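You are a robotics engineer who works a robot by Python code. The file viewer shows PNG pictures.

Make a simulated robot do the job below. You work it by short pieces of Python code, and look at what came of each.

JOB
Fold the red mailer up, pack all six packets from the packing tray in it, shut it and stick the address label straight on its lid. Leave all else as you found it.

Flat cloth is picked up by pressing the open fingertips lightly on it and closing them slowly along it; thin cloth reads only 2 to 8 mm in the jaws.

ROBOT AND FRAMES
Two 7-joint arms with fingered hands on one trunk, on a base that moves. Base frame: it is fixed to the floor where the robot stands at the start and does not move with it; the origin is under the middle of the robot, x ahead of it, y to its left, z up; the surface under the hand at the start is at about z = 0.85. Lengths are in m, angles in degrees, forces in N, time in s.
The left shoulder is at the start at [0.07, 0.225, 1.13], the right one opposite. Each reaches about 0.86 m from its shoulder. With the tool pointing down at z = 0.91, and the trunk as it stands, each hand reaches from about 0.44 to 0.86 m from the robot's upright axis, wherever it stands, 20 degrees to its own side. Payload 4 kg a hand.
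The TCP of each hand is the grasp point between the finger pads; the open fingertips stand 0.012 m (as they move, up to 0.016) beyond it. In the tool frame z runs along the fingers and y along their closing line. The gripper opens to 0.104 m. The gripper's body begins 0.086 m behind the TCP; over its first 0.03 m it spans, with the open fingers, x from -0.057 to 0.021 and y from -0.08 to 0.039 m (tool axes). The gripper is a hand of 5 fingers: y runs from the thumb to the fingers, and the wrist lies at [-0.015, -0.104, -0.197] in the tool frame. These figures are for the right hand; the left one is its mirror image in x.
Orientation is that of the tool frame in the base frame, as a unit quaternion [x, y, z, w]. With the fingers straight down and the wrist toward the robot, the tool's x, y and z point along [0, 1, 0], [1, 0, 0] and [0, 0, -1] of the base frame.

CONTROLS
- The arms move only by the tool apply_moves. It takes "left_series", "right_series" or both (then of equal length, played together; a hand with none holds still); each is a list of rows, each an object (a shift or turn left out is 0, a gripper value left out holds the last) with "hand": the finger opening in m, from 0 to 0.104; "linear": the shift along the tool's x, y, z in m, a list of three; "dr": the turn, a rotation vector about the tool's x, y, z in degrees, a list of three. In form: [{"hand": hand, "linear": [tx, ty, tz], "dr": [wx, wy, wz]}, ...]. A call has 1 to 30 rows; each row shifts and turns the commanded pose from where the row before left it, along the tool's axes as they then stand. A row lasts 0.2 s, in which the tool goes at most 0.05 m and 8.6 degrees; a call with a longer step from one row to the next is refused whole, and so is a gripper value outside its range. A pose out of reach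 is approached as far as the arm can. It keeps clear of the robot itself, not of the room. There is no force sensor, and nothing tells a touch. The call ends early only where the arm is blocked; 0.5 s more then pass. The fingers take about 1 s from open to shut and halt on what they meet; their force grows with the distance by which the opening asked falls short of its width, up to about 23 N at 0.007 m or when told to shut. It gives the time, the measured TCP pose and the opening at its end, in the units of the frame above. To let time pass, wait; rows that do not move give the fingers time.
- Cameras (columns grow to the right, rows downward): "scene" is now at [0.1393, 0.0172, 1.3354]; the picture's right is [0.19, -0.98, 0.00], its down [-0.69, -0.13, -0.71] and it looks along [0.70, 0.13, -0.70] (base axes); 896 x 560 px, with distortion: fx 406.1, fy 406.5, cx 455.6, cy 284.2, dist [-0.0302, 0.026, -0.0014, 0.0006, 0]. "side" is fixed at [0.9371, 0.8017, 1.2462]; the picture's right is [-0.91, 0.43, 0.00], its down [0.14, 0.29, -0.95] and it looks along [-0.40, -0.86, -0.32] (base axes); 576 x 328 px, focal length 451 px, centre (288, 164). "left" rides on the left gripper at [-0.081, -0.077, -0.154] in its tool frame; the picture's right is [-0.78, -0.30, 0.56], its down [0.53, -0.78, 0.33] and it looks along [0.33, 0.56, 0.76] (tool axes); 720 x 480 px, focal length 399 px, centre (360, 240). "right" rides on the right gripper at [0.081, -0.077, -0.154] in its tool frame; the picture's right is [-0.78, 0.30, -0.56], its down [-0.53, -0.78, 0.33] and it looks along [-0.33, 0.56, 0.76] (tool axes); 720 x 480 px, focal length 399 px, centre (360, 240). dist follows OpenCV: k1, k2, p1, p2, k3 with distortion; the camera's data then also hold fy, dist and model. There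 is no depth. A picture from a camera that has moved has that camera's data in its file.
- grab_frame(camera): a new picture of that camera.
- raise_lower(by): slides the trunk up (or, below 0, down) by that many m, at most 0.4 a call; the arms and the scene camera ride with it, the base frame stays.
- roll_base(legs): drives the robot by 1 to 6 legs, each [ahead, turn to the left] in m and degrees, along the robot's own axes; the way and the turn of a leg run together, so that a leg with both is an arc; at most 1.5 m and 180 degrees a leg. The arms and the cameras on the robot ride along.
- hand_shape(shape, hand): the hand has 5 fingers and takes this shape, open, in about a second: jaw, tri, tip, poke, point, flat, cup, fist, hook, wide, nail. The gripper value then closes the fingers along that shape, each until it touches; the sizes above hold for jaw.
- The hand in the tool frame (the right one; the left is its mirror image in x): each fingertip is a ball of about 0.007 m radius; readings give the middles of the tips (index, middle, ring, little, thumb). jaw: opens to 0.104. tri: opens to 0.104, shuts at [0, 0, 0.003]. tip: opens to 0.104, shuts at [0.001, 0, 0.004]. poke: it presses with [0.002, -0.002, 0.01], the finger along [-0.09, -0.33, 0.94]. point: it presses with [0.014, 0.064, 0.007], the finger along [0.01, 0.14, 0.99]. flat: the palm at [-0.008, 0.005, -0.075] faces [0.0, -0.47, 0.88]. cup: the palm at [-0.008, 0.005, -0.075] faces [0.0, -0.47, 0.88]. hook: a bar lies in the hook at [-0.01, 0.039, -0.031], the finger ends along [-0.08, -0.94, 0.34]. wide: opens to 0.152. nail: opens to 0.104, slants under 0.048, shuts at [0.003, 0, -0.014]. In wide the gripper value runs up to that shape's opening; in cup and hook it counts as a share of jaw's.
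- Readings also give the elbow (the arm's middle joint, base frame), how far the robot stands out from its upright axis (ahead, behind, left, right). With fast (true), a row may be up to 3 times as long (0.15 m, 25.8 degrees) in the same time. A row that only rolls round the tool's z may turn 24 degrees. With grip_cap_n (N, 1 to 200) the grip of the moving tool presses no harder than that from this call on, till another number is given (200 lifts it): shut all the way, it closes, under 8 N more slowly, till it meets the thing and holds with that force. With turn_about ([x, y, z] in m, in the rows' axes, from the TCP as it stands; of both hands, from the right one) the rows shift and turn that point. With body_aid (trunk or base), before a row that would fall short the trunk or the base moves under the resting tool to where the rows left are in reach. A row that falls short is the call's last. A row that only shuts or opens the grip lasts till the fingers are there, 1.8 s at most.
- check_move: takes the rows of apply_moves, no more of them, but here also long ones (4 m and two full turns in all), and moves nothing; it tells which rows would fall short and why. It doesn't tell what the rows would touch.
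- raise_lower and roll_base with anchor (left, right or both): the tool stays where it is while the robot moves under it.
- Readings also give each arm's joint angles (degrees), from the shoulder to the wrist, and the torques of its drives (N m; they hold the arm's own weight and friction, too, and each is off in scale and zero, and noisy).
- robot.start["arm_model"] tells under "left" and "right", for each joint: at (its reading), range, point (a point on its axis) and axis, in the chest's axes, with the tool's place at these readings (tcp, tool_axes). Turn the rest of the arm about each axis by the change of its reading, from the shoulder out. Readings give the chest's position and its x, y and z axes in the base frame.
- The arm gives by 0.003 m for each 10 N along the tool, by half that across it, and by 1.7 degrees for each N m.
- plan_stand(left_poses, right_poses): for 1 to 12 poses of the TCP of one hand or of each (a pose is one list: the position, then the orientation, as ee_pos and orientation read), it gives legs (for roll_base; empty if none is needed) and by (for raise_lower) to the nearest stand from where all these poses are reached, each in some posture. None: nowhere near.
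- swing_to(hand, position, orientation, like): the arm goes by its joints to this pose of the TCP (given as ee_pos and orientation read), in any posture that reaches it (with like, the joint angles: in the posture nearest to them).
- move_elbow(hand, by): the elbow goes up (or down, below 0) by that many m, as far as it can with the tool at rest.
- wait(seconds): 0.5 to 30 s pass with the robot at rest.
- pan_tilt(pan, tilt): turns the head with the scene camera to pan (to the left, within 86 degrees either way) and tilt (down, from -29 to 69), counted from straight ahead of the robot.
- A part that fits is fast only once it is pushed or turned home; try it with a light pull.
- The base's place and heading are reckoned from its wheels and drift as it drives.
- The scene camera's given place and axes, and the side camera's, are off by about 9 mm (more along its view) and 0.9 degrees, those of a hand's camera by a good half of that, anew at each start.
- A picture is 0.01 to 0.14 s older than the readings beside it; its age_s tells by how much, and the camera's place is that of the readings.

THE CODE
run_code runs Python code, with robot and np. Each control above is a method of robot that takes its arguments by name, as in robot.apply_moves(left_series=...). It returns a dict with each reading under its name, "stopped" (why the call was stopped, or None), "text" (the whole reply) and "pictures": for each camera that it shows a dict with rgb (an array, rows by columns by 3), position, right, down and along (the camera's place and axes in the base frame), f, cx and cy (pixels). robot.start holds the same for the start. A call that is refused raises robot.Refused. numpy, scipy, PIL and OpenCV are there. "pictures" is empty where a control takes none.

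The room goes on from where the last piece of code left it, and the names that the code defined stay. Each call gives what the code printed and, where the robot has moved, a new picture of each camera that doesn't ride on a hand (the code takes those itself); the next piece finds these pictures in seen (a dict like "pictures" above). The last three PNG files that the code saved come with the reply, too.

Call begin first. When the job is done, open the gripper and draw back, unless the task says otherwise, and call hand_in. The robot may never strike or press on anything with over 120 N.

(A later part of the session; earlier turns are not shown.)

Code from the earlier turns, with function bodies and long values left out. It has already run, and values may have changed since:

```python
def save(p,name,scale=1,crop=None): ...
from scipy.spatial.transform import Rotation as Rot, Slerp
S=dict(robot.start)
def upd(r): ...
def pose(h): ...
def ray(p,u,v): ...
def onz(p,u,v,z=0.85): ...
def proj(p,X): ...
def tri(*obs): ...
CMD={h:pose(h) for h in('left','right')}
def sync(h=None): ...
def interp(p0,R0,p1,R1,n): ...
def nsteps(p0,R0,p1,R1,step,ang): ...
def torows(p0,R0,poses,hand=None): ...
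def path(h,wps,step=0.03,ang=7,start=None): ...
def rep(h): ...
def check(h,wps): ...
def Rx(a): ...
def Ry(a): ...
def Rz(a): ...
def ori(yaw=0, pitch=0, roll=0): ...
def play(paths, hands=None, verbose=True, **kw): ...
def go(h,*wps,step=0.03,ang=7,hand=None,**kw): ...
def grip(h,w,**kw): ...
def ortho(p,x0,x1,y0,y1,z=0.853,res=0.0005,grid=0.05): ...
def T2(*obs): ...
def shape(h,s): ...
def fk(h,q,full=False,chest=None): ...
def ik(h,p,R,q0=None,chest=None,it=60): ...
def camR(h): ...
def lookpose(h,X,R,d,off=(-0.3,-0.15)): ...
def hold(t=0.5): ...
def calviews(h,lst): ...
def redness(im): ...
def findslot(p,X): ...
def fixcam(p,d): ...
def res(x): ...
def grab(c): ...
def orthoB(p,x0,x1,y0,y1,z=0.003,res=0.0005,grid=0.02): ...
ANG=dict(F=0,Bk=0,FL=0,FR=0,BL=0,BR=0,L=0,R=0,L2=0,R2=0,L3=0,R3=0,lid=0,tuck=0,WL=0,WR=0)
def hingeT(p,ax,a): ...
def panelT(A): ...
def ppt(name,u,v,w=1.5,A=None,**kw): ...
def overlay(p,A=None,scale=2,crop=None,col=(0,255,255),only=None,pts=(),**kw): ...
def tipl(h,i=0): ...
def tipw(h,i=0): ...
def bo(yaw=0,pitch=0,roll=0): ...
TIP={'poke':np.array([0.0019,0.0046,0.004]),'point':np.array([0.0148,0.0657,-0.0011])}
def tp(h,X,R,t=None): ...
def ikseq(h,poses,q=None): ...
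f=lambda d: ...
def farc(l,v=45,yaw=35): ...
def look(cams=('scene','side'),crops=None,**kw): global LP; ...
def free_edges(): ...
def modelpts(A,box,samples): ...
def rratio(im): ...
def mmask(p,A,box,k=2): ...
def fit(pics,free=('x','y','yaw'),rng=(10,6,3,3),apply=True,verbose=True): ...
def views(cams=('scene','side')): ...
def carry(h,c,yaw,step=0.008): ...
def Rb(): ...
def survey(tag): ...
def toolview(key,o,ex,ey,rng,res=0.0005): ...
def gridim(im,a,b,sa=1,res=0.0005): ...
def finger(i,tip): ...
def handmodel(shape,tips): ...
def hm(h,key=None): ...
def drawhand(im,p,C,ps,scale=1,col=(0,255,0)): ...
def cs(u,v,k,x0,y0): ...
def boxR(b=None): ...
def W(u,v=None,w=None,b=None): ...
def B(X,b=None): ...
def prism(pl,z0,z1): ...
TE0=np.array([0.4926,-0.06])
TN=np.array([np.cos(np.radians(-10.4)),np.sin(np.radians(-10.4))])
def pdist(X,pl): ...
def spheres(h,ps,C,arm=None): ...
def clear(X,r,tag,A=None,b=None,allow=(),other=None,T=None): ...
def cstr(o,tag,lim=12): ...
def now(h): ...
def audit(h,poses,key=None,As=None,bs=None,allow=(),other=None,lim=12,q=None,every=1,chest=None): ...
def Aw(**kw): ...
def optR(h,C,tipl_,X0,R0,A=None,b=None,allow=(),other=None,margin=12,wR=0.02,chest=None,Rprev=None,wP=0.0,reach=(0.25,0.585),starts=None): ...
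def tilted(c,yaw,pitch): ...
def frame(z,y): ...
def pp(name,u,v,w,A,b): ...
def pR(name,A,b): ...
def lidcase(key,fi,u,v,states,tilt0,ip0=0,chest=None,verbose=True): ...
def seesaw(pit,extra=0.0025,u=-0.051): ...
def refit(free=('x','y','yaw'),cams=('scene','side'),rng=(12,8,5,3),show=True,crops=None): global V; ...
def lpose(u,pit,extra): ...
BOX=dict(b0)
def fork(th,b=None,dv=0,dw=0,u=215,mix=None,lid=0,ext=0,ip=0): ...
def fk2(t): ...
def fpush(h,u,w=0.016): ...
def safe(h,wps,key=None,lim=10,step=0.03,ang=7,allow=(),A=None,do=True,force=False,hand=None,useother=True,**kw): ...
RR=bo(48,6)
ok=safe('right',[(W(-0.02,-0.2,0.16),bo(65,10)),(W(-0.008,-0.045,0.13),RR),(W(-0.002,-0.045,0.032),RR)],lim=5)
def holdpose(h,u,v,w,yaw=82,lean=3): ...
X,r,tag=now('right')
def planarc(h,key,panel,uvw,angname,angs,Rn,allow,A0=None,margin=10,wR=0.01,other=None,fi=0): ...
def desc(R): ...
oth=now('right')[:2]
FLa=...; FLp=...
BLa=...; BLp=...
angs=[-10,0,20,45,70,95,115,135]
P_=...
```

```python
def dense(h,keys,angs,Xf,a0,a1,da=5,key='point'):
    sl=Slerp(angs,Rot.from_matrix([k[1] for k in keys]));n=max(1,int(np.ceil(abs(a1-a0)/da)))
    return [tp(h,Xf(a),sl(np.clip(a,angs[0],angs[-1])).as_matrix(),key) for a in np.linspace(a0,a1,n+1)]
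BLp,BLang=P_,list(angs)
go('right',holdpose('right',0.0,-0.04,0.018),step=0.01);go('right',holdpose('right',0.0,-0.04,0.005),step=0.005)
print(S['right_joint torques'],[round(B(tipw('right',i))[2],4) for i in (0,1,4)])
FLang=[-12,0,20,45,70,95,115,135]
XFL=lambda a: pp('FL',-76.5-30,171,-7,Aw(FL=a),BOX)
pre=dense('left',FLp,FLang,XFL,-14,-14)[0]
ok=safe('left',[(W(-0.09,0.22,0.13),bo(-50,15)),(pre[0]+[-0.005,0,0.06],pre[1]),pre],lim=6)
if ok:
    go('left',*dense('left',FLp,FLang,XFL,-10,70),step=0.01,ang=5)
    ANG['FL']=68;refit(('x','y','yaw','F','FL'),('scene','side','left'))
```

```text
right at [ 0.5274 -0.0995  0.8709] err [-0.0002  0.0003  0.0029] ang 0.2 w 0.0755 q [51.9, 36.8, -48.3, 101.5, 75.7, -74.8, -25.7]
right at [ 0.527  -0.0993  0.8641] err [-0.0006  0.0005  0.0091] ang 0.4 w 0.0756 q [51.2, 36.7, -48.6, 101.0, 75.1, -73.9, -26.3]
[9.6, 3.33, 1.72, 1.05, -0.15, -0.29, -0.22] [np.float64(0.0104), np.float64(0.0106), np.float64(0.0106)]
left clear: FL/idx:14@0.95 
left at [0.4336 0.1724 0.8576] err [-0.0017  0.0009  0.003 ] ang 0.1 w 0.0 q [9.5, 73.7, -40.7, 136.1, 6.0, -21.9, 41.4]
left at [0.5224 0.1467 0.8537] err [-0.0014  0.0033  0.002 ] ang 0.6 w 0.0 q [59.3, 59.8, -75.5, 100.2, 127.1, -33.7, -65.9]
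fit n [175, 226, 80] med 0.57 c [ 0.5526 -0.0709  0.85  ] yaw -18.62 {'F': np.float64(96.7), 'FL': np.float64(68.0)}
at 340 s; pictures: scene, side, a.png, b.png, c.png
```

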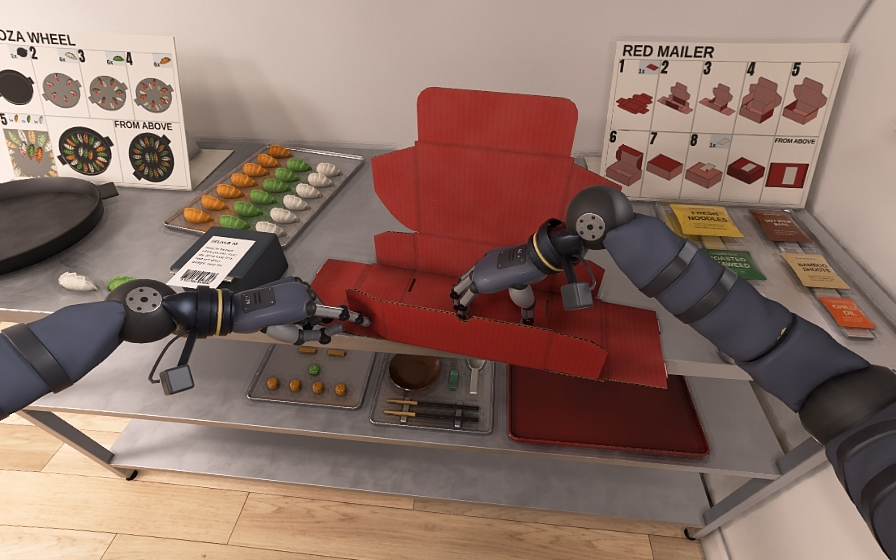

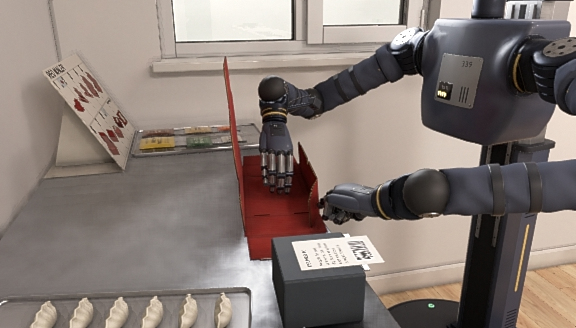

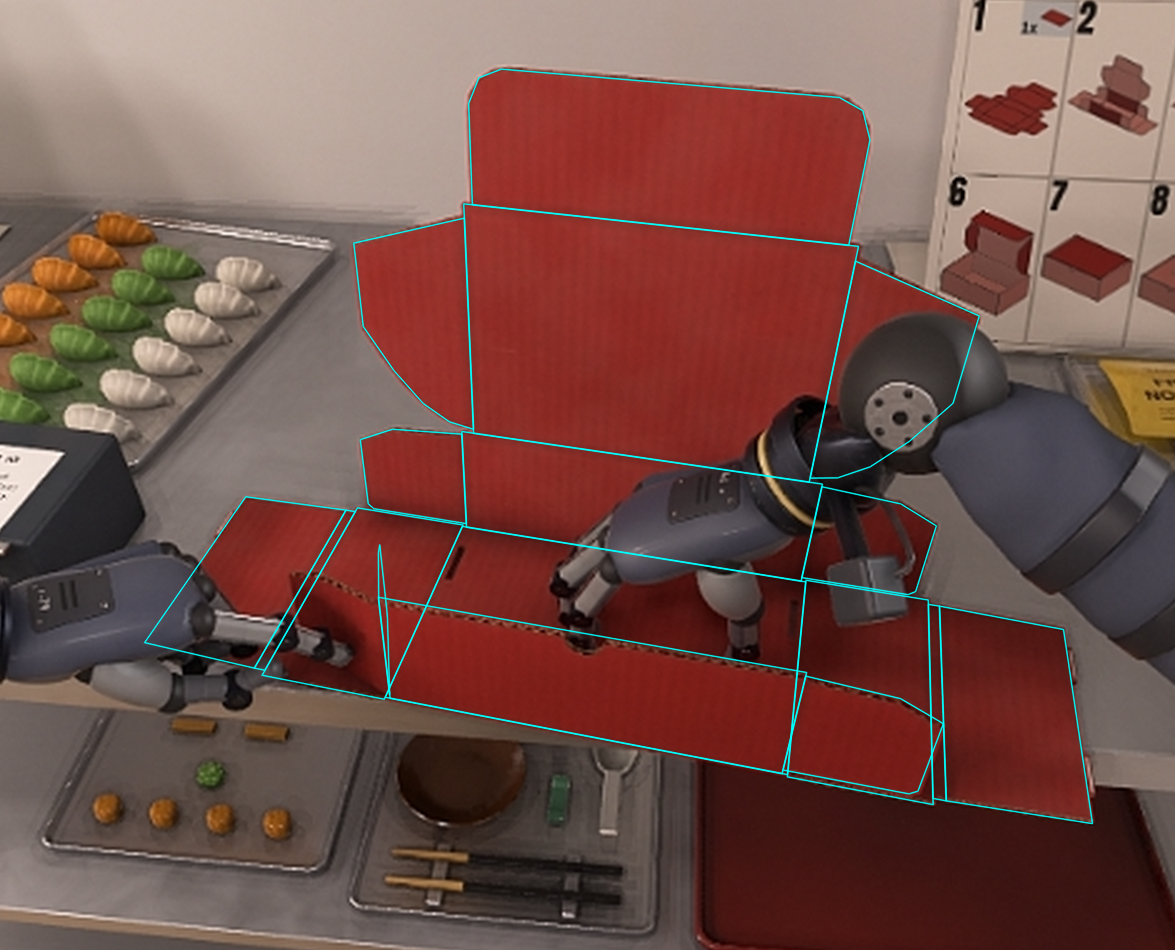

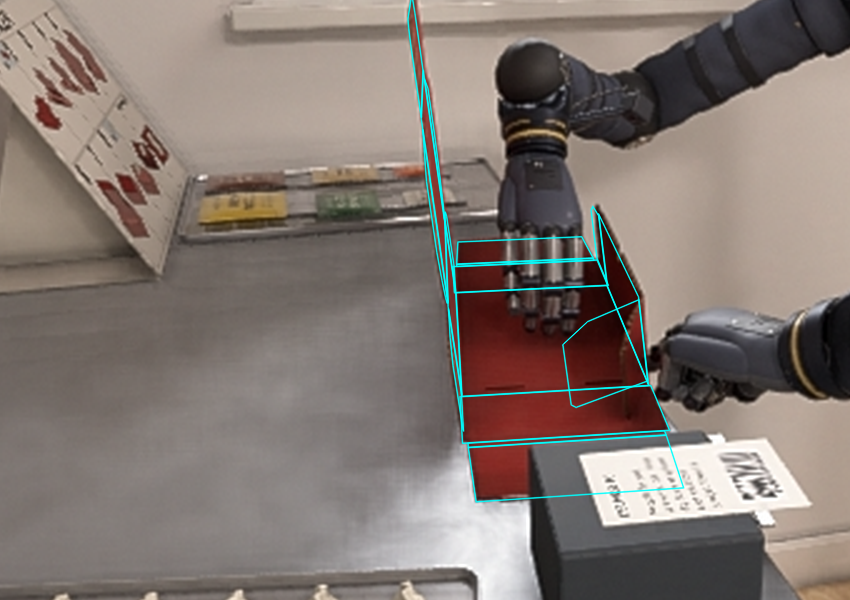

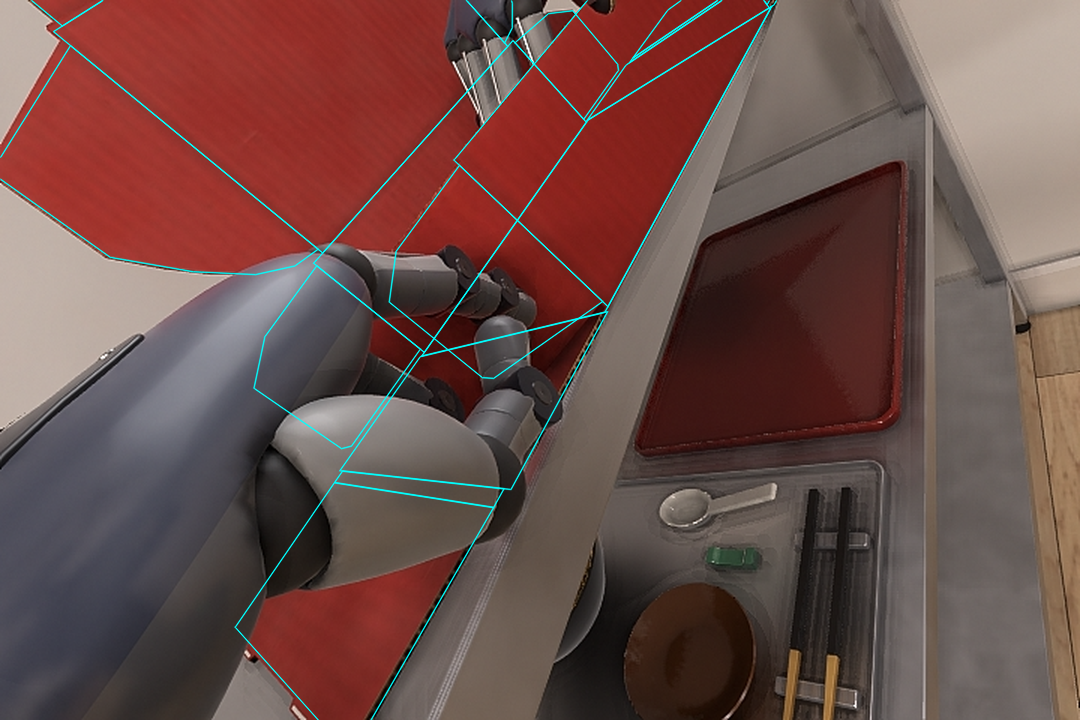

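```python
ANG['FL']=22
go('left',(CMD['left'][0]+[-0.045,0.03,0.01],None),step=0.012)
go('right',(CMD['right'][0]+[0,0,0.025],None),step=0.006)
ANG['FL']=5
refit(('x','y','yaw','F','Bk','lid'),show=False)
go('left',(CMD['left'][0]+[0,0.03,0.12],None))
safe('right',[(W(-0.01,-0.05,0.14),bo(80,5)),(W(-0.03,-0.26,0.15),bo(75,15))],lim=3)
shape('left','jaw');grip('left',0.09);shape('right','point')
refit(('x','y','yaw','F','Bk','lid','FL'));print('edge u',-(BOX['c'][:2]-TE0)@TN)
```

```text
left at [0.4772 0.172  0.864 ] err [-0.0016 -0.0014  0.0023] ang 0.2 w 0.096 q [57.6, 69.2, -75.2, 109.2, 129.4, -32.8, -67.5]
right at [ 0.5268 -0.0992  0.882 ] err [-0.0008  0.0006  0.002 ] ang 0.2 w 0.078 q [52.7, 36.7, -47.9, 101.6, 76.2, -75.8, -25.2]
fit n [186, 251] med 0.45 c [ 0.5523 -0.0709  0.85  ] yaw -18.76 {'F': np.float64(97.7), 'Bk': np.float64(84.6), 'lid': np.float64(0.5)}
left at [0.4762 0.2041 0.9832] err [-0.0026  0.0007  0.0015] ang 0.2 w 0.096 q [71.2, 75.8, -70.6, 112.2, 131.5, -45.1, -55.1]
right clear:  
right at [ 0.4404 -0.3055  1.0033] err [0.0001 0.0019 0.0033] ang 0.3 w 0.078 q [14.3, 98.9, -13.3, 116.9, 133.3, -45.5, -46.8]
left w 0.0928
fit n [206, 265] med 0.42 c [ 0.5524 -0.0707  0.85  ] yaw -18.68 {'F': np.float64(97.4), 'Bk': np.float64(84.4), 'lid': np.float64(0.7), 'FL': np.float64(7.4)}
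edge u -0.06076761458709555
at 353 s; pictures: scene, side, a.png, b.png
```

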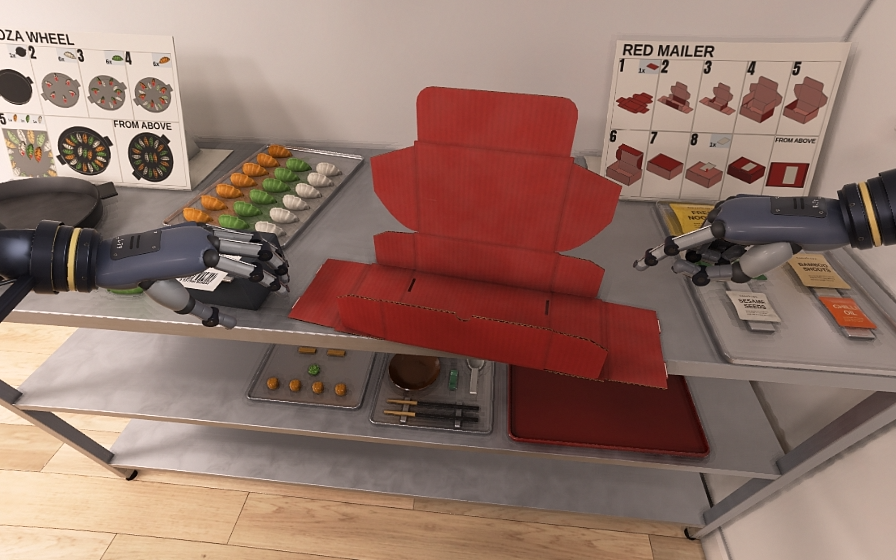

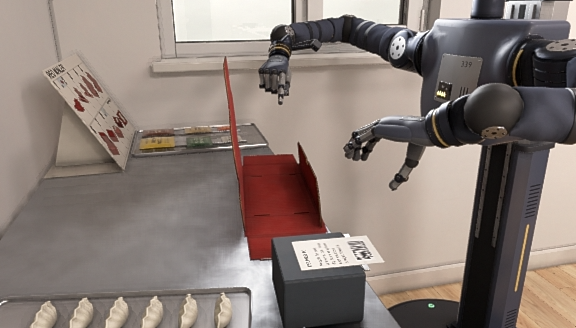

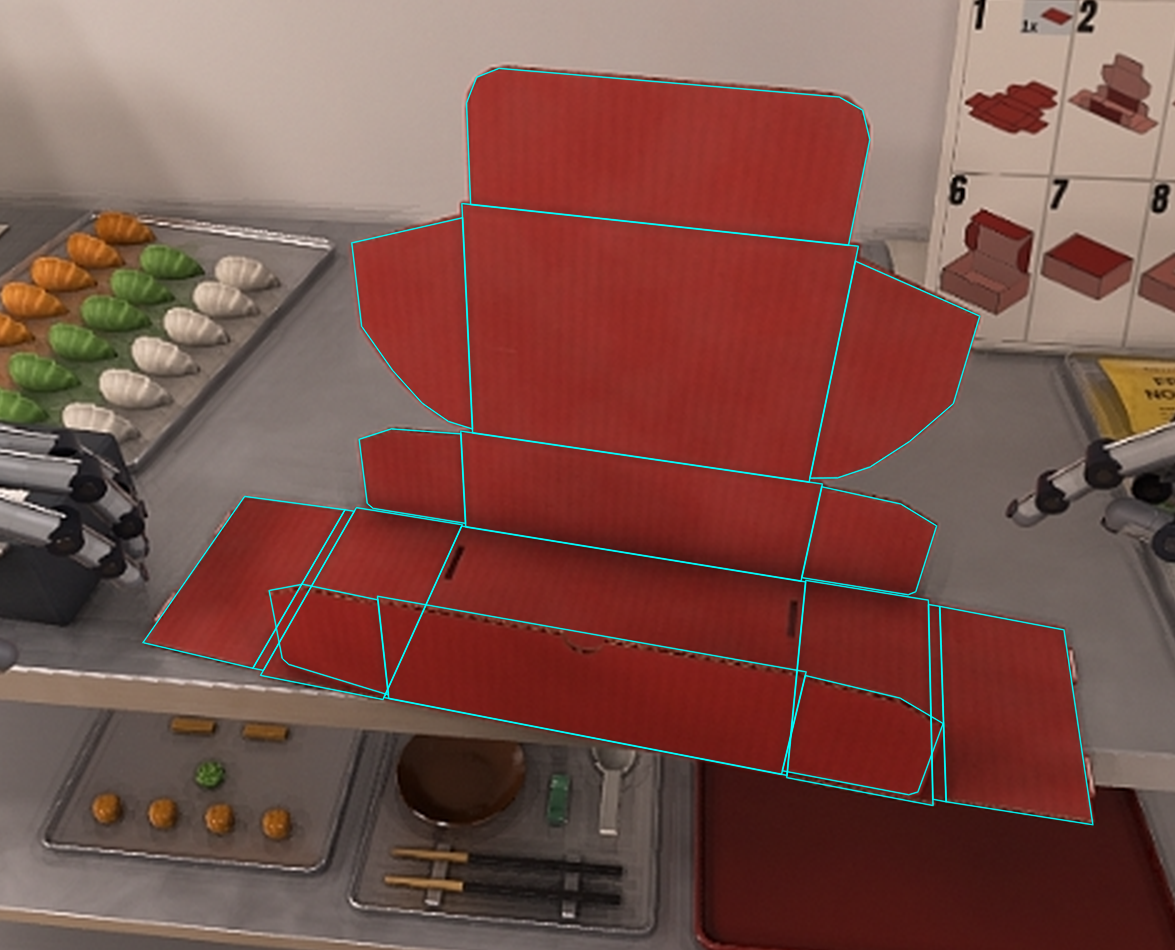

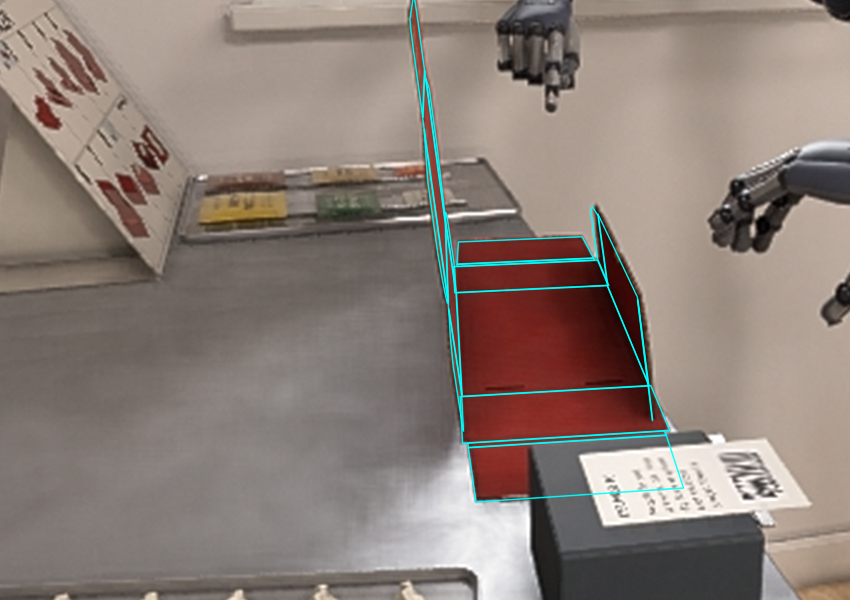

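```python
for u,yaw,lean in[(-0.036,90,12),(-0.036,90,16),(-0.034,80,12),(-0.034,80,16),(-0.036,75,10)]:
    hp=holdpose('left',u,-0.003,0.0125,yaw,lean);print(u,yaw,lean,end=' ');audit('left',[hp],As=Aw(F=87),lim=15)
HL=holdpose('left',-0.034,-0.003,0.0125,80,14)
oth=spheres('left',HL,hm('left'))[:2]
FRang=[-12,0,20,45,70,95,115,135]
hF=lambda a: np.interp(a,[30,90],[14,26])
FRp,FRa=planarc('right','point','FR',lambda a:(-76.5-hF(a),-171,-7),'FR',FRang,lambda a: bo(np.interp(a,[0,135],[55,100]),np.interp(a,[0,60],[28,15])),[('FR',[0]),('R',[0]),('base',[0]),('table',[0])],A0=Aw(F=89),other=oth,margin=8,wR=0.02)
audit('right',FRp,'point',FRa,other=oth,lim=14);print([desc(p[1]) for p in FRp])
HL2=holdpose('left',-0.005,0.01,0.0125,82,3);oth2=spheres('left',HL2,hm('left'))[:2]
BRang=[-10,0,20,45,70,95,115,135]
uB=lambda a:(76.5+np.interp(a,[30,90],[22,28]),-115-np.interp(a,[0,45],[63,57]),-7)
BRp,BRa=planarc('right','point','BR',uB,'BR',BRang,lambda a: bo(np.interp(a,[0,135],[75,80]),np.interp(a,[0,70],[-10,12])),[('BR',[0])],A0=Aw(FR=95,F=90,Bk=87),other=oth2,margin=8,wR=0.02)
audit('right',BRp,'point',BRa,other=oth2,lim=14);print([desc(p[1]) for p in BRp])
```

```text
-0.036 90 12 0 [ 0.517 -0.062  0.862]  [ 79  20 -87  86 100 -55 -54] base/idx:-5 table/idx:-2 F/thbP:8
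-0.036 90 16 0 [ 0.517 -0.062  0.862]  [ 79  22 -88  90  96 -51 -52] base/idx:-6 table/idx:-3 F/thbP:3
-0.034 80 12 0 [ 0.519 -0.063  0.862]  [ 79  22 -89  90  94 -48 -40] base/thb:-4 table/thb:-1 F/thbP:4
-0.034 80 16 0 [ 0.519 -0.063  0.862]  [ 79  24 -90  93  90 -45 -38] base/thb:-4 table/thb:-1 F/thbP:-1
-0.036 75 10 0 [ 0.517 -0.062  0.862]  [ 80  22 -90  91  92 -47 -33] base/thb:-4 table/thb:-1 F/thbP:2
0 [ 0.369 -0.241  0.833]  [ 11  90 -69 141 119  42 -73] FR/idx:0
1 [ 0.38  -0.248  0.833]  [ 13  93 -67 139 119  33 -64] FR/idx:0 R/idx:8
2 [ 0.401 -0.259  0.837]  [ 19  94 -62 132 117  14 -54] FR/idx:1 R/idx:6 R3/midP:12
3 [ 0.43  -0.262  0.846]  [ 24  90 -53 125 113  -9 -46] FR/idx:1 R/idx:10 R3/thbP:13 table/idx:13
4 [ 0.459 -0.254  0.854]  [ 30  81 -48 116 113 -28 -48] FR/idx:1
5 [ 0.481 -0.237  0.859]  [ 35  71 -47 108 113 -43 -52] FR/idx:1
6 [ 0.493 -0.219  0.859]  [ 40  64 -47 102 114 -53 -57] FR/idx:1
7 [ 0.497 -0.199  0.856]  [ 42  59 -47  97 116 -58 -61] FR/idx:1 other/idx:13
['yaw 45 pitch 35 xtilt -11', 'yaw 49 pitch 33 xtilt -7', 'yaw 56 pitch 28 xtilt -4', 'yaw 65 pitch 23 xtilt -2', 'yaw 74 pitch 19 xtilt -1', 'yaw 83 pitch 18 xtilt 0', 'yaw 90 pitch 18 xtilt 1', 'yaw 96 pitch 20 xtilt 2']
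0 [ 0.571 -0.329  0.888] IK 15 [-65 146  26  62 163 -67 -60] BR/idx:1
1 [ 0.559 -0.328  0.886] IK 13 [-65 143  27  64 163 -67 -60] BR/idx:1
2 [ 0.538 -0.319  0.876] IK 10 [-65 133  32  73 163 -61 -64] BR/idx:1
3 [ 0.521 -0.298  0.865] IK 10 [-65 122  36  86 163 -48 -71] BR/idx:1
4 [ 0.513 -0.274  0.862] IK 8 [-65 115  38  97 163 -35 -79] BR/idx:1
5 [ 0.515 -0.249  0.864] IK 5 [-65 115  38 102 163 -26 -81] BR/idx:1
6 [ 0.524 -0.231  0.863] IK 8 [-65 117  38 105 163 -20 -82] BR/idx:1
7 [ 0.537 -0.216  0.861] IK 17 [-65 119  38 108 163 -11 -82] BR/idx:1 WR/litP:8
['yaw 73 pitch -19 xtilt 20', 'yaw 74 pitch -18 xtilt 22', 'yaw 76 pitch -7 xtilt 22', 'yaw 79 pitch 7 xtilt 17', 'yaw 79 pitch 15 xtilt 9', 'yaw 79 pitch 17 xtilt 3', 'yaw 78 pitch 18 xtilt 0', 'yaw 75 pitch 21 xtilt -3']
at 353 s; pictures: none, as the robot has not moved
```

```python
print(S['right_elbow'])
RLh=holdpose('left',0,0,0,78,14)[1]
ok=safe('left',[(W(-0.03,0.1,0.16),bo(-75,10)),(W(-0.012,0.0,0.13),RLh),(W(-0.008,-0.003,0.026),RLh)],lim=5)
if ok:
    go('left',(W(-0.035,-0.003,0.022),RLh),step=0.006)
    refit(('x','y','yaw','F'),show=False)
    go('left',(W(-0.035,-0.003,0.002),RLh),step=0.005);print(S['left_joint torques'],[B(tipw('left',i)) for i in (0,1,4)])
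    XFR=lambda a: pp('FR',-76.5-hF(a),-171,-7,Aw(FR=a,F=88),BOX)
    pre=dense('right',FRp,FRang,XFR,-14,-14)[0]
    safe('right',[(W(-0.12,-0.2,0.12),bo(70,25)),(W(-0.115,-0.17,0.05)-bo(55,33)@TIP['point'],bo(55,33)),pre],lim=6)
    refit(('x','y','yaw','F'),('scene','side','right'))
```

```text
[0.0758, -0.5517, 1.1813]
left clear: base/thb:9@0.97 table/thb:12@0.97 
left at [ 0.5429 -0.0713  0.8783] err [-0.001  -0.0003  0.0023] ang 0.3 w 0.0894 q [81.1, 20.6, -89.2, 86.6, 95.4, -46.9, -40.8]
left at [ 0.5176 -0.0613  0.8757] err [-0.0007  0.0011  0.0037] ang 0.3 w 0.0894 q [81.0, 23.9, -90.2, 93.5, 91.8, -45.6, -35.9]
fit n [182, 233] med 0.43 c [ 0.5524 -0.0708  0.85  ] yaw -18.66 {'F': np.float64(92.9)}
left at [ 0.5175 -0.064   0.8641] err [-0.0008 -0.0016  0.0121] ang 1.0 w 0.0909 q [80.3, 22.8, -91.1, 92.6, 89.9, -45.4, -35.1]
[11.9, 3.19, 1.39, -1.12, -0.59, -0.56, -0.25] [array([-0.0293, -0.0567,  0.01  ]), array([-0.0132, -0.0531,  0.0144]), array([-0.044 ,  0.0495,  0.0103])]
right clear: sill/arm:13@0.74 FR/idx:15@0.96 
right at [ 0.3655 -0.2396  0.8358] err [-0.0023  0.0002  0.0035] ang 0.4 w 0.0001 q [69.3, 88.9, -129.4, 141.2, 118.7, 44.3, -73.2]
fit n [174, 220, 66] med 0.61 c [ 0.5524 -0.0705  0.85  ] yaw -18.74 {'F': np.float64(87.5)}
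at 363 s; pictures: scene, side, a.png, b.png, c.png
```

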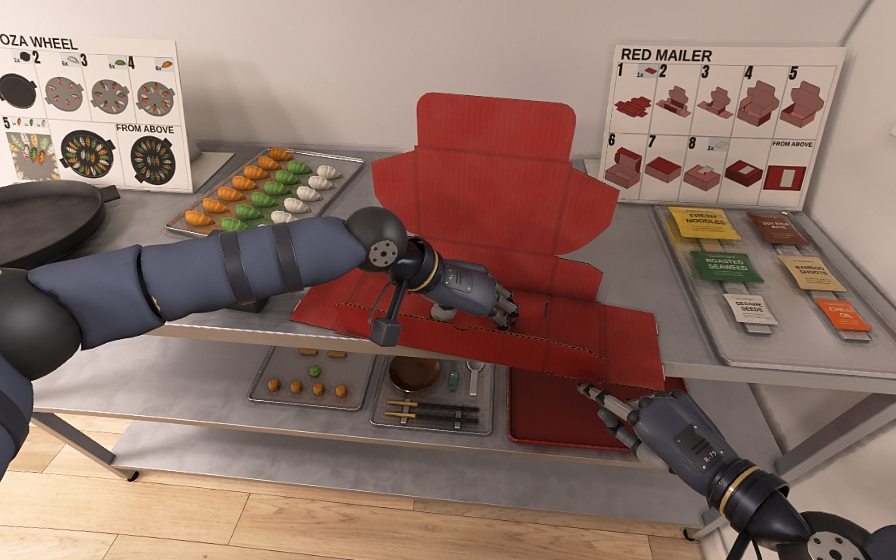

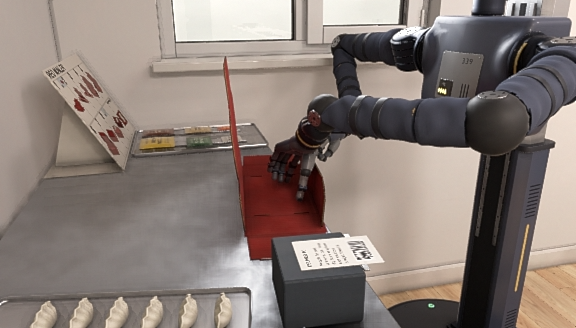

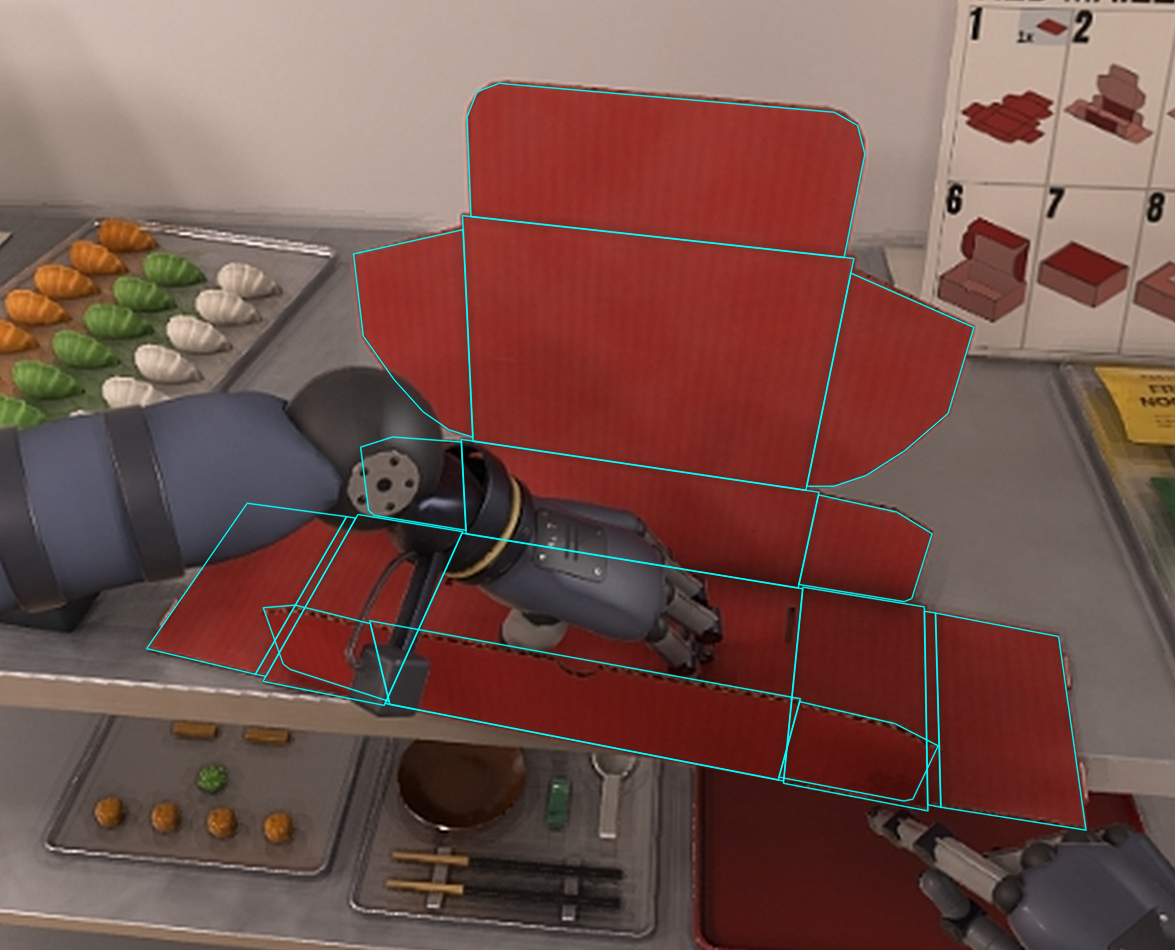

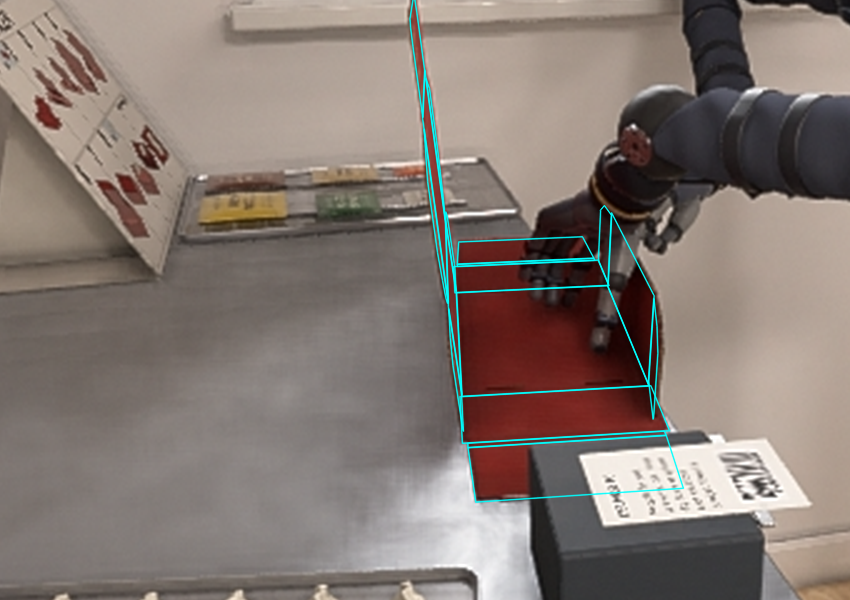

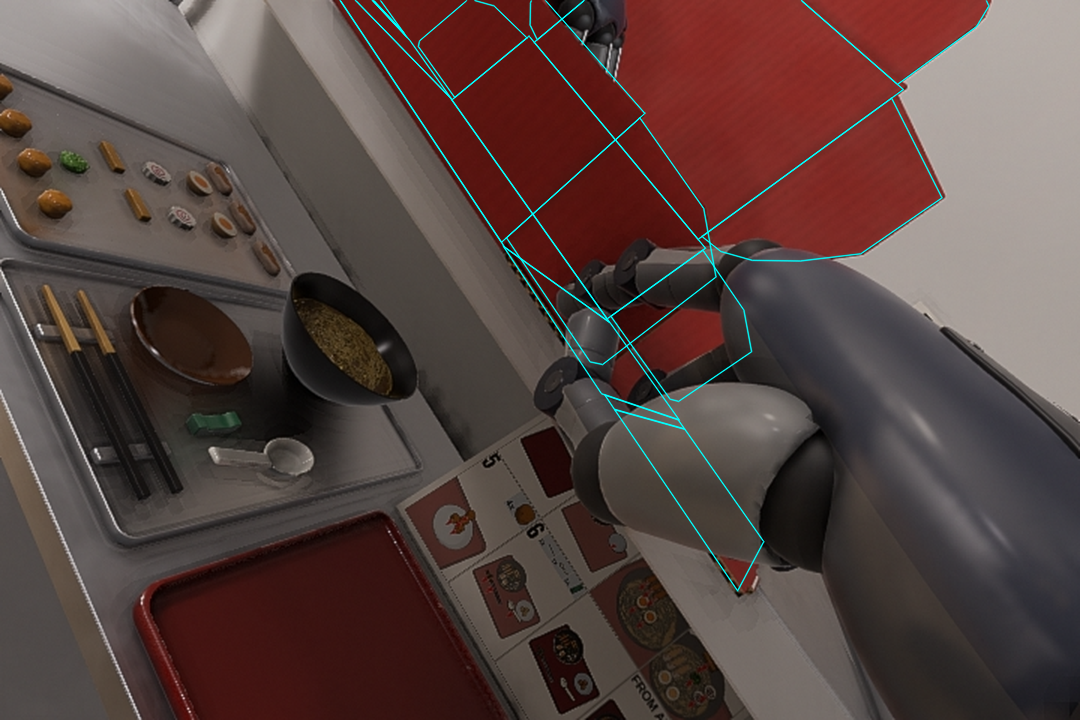

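```python
ANG['F']=86
go('right',*dense('right',FRp,FRang,XFR,-10,70),step=0.01,ang=5)
ANG['FR']=66;refit(('x','y','yaw'),('scene','side','right'));print(S['right_elbow'],B(tipw('right')))
```

```text
right at [ 0.4564 -0.2539  0.858 ] err [-0.002   0.0002  0.003 ] ang 0.5 w 0.0001 q [120.3, 81.2, -142.5, 118.5, 131.0, -19.6, -57.7]
fit n [167, 218, 83] med 0.72 c [ 0.5537 -0.0714  0.85  ] yaw -18.25 {}
[0.1312, -0.5488, 1.13] [-0.0317 -0.1422  0.0288]
at 369 s; pictures: scene, side, a.png, b.png, c.png
```

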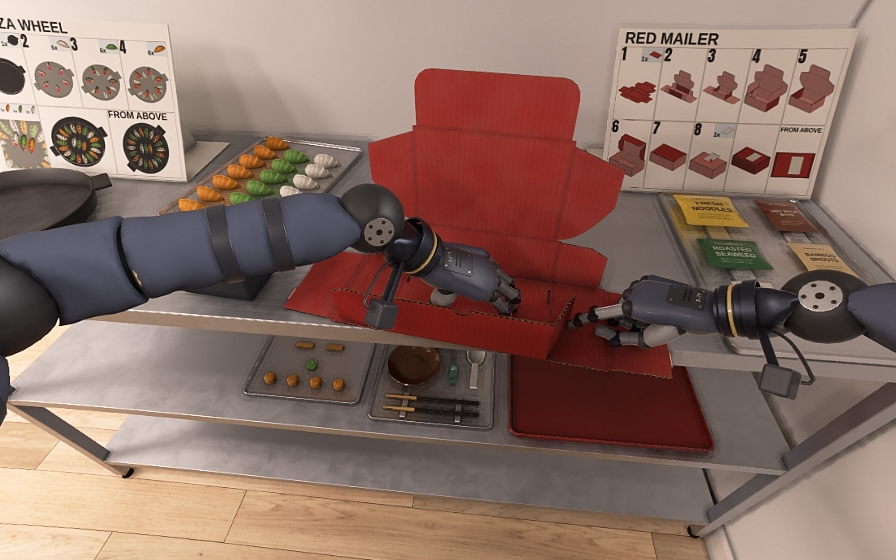

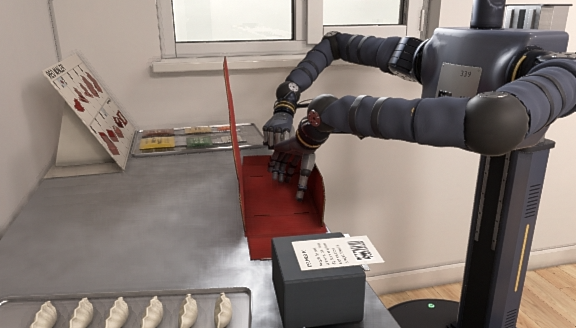

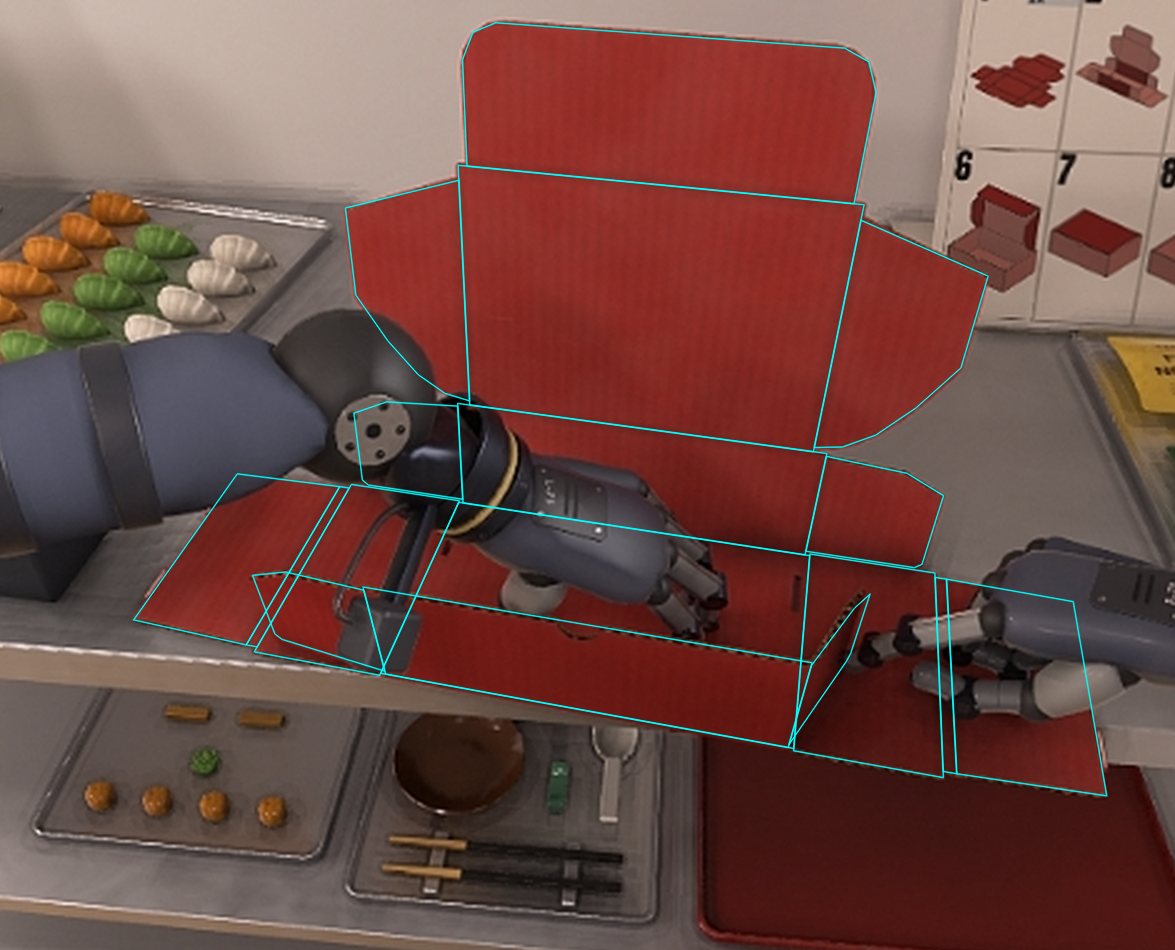

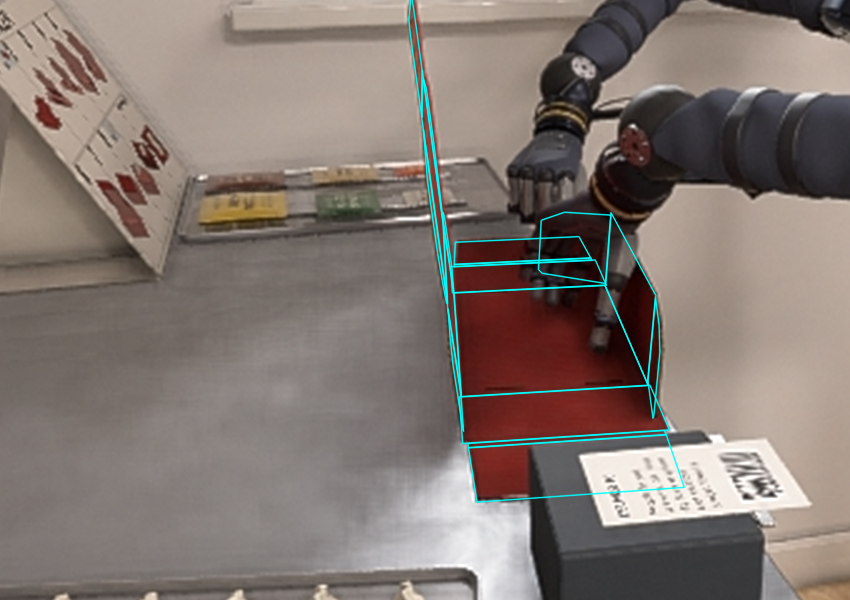

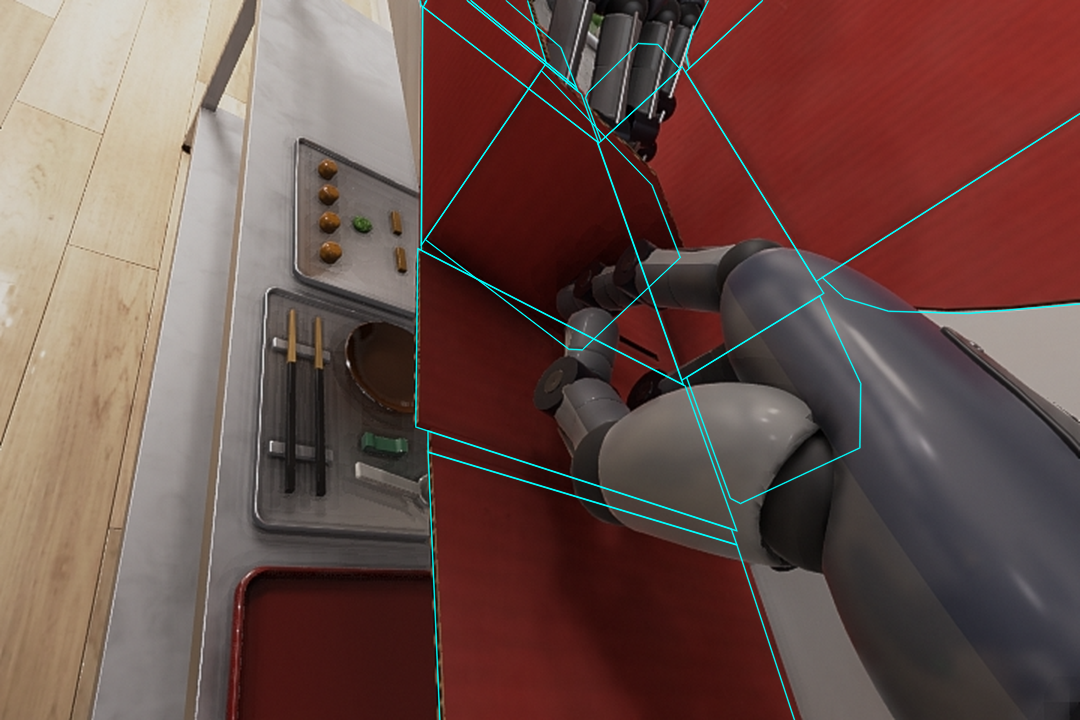

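```python
go('left',(CMD['left'][0]+boxR()@[0,0.018,0],None),step=0.005)
X,r,tag=now('left');print(cstr(clear(X,r,tag,Aw(FR=135)),tag,15))
refit(('x','y','yaw'),show=False)
go('right',*dense('right',FRp,FRang,XFR,70,134),step=0.01,ang=5)
q=grab('scene');save(overlay(q,scale=4,crop=(420,230,680,390),FR=132),'c.png')
go('right',*dense('right',FRp,FRang,XFR,130,70,da=10),step=0.012,ang=6)
ANG['FR']=95;refit(('x','y','yaw'),('scene','right'),crops={'scene':(380,200,700,400)})
```

```text
left at [ 0.5219 -0.0484  0.8684] err [-0.0021 -0.0031  0.0164] ang 1.2 w 0.087 q [85.5, 25.3, -93.0, 94.1, 95.6, -45.4, -36.8]
F/thbP:0 base/thb:1 table/thb:4 FR/midP:7
fit n [174, 213] med 0.52 c [ 0.5529 -0.0707  0.85  ] yaw -18.54 {}
right at [ 0.4966 -0.1997  0.8597] err [-0.0006  0.0004  0.0024] ang 0.1 w 0.0959 q [99.7, 63.2, -120.9, 99.1, 156.0, -39.9, -83.7]
right at [ 0.4589 -0.2545  0.8584] err [-0.0004 -0.      0.0034] ang 0.2 w 0.0001 q [114.0, 82.1, -135.4, 118.3, 129.0, -20.7, -56.3]
fit n [173, 98] med 0.30 c [ 0.5574 -0.0558  0.85  ] yaw -17.84 {}
at 376 s; pictures: scene, side, c.png, a.png, b.png
```

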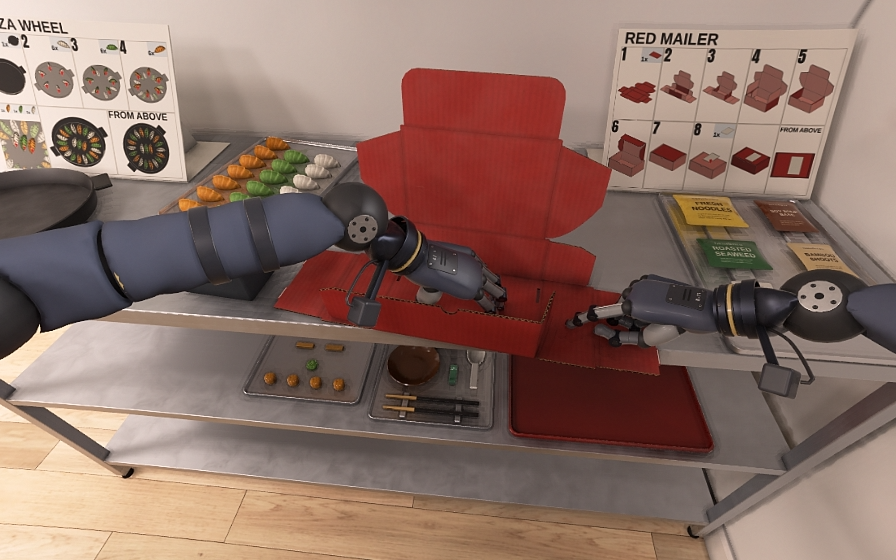

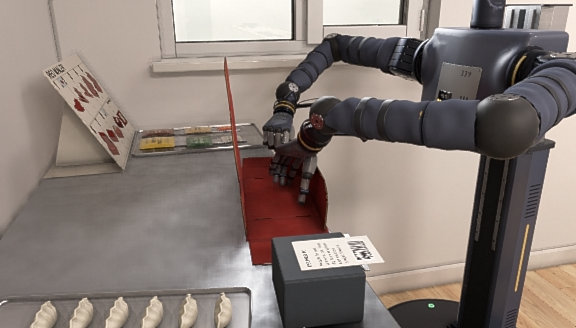

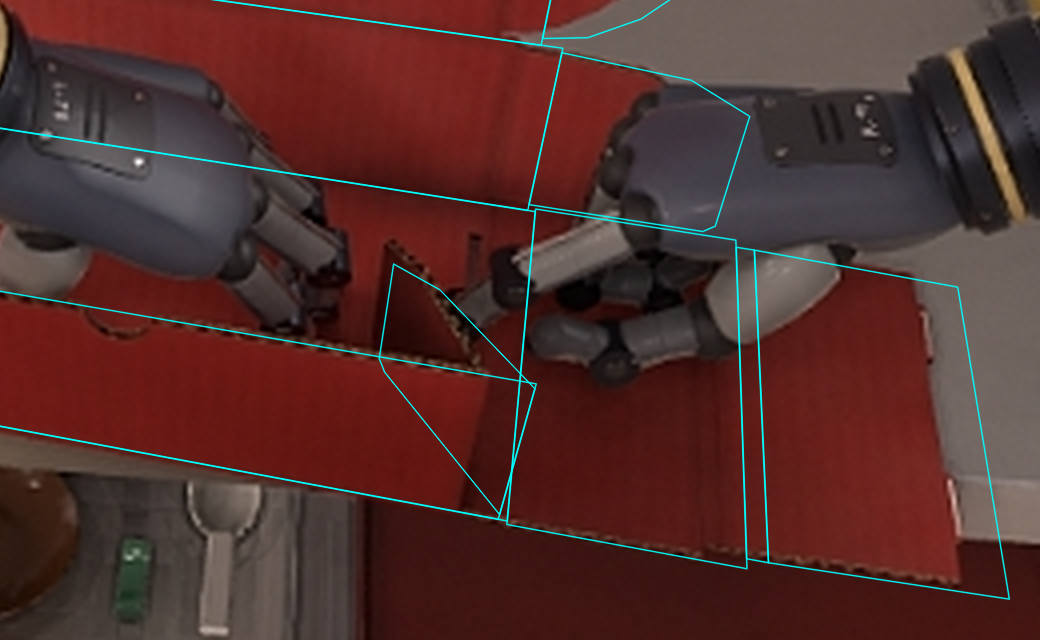

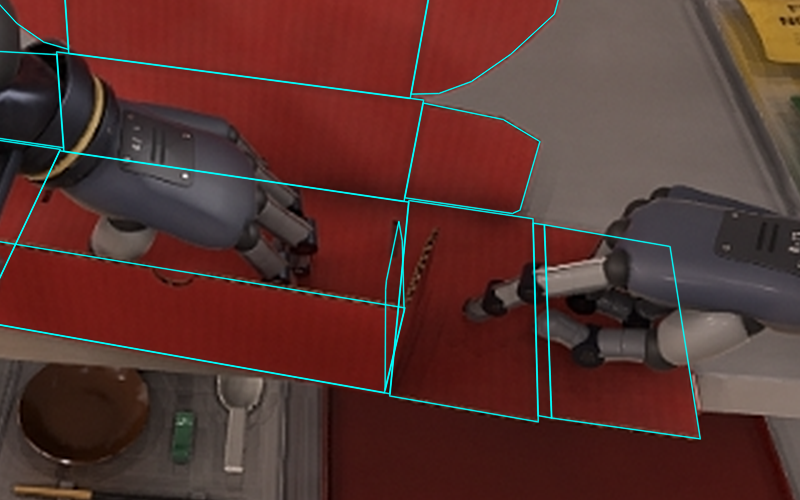

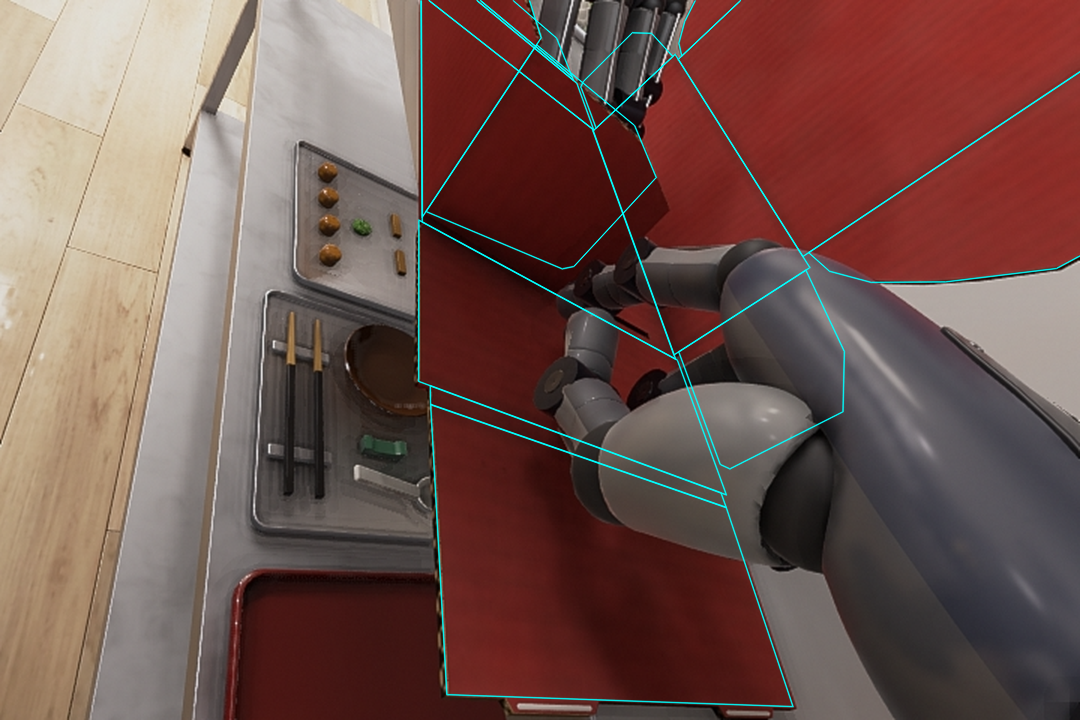

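```python
hold(0.5);rep('left');rep('right');print(S['chest position'],S['left_joint torques'],[round(B(tipw('left',i))[2],4) for i in (0,1,4)])
go('left',(CMD['left'][0]+[0,0,0.008],None),step=0.004);hold(0.5);rep('left');print(S['chest position'],S['left_joint torques'],[round(B(tipw('left',i))[2],4) for i in (0,1,4)])
```

```text
left at [ 0.5249 -0.0431  0.8639] err [0.0009 0.0022 0.0119] ang 1.6 w 0.0895 q [85.3, 25.5, -93.1, 93.8, 95.5, -45.6, -37.2]
right at [ 0.4593 -0.2544  0.8581] err [-0.      0.0001  0.0031] ang 0.2 w 0.0001 q [114.0, 82.0, -135.4, 118.2, 129.1, -20.8, -56.4]
[-0.0021, 0.0002, 1.109] [10.18, 0.95, 2.0, -0.15, 0.17, 0.01, -0.03] [np.float64(0.0092), np.float64(0.0137), np.float64(0.0099)]
left at [ 0.5253 -0.0447  0.8663] err [0.0013 0.0006 0.0063] ang 0.8 w 0.0894 q [85.1, 26.0, -92.5, 94.0, 96.2, -45.7, -38.0]
left at [ 0.5252 -0.0451  0.8663] err [0.0012 0.0002 0.0063] ang 0.7 w 0.0889 q [85.0, 26.0, -92.5, 94.0, 96.3, -45.6, -38.1]
[0.0003, -0.0003, 1.1103] [14.23, -0.01, 5.91, 1.09, 0.6, 0.69, 0.02] [np.float64(0.0125), np.float64(0.0169), np.float64(0.0111)]
at 377 s; pictures: scene, side
```

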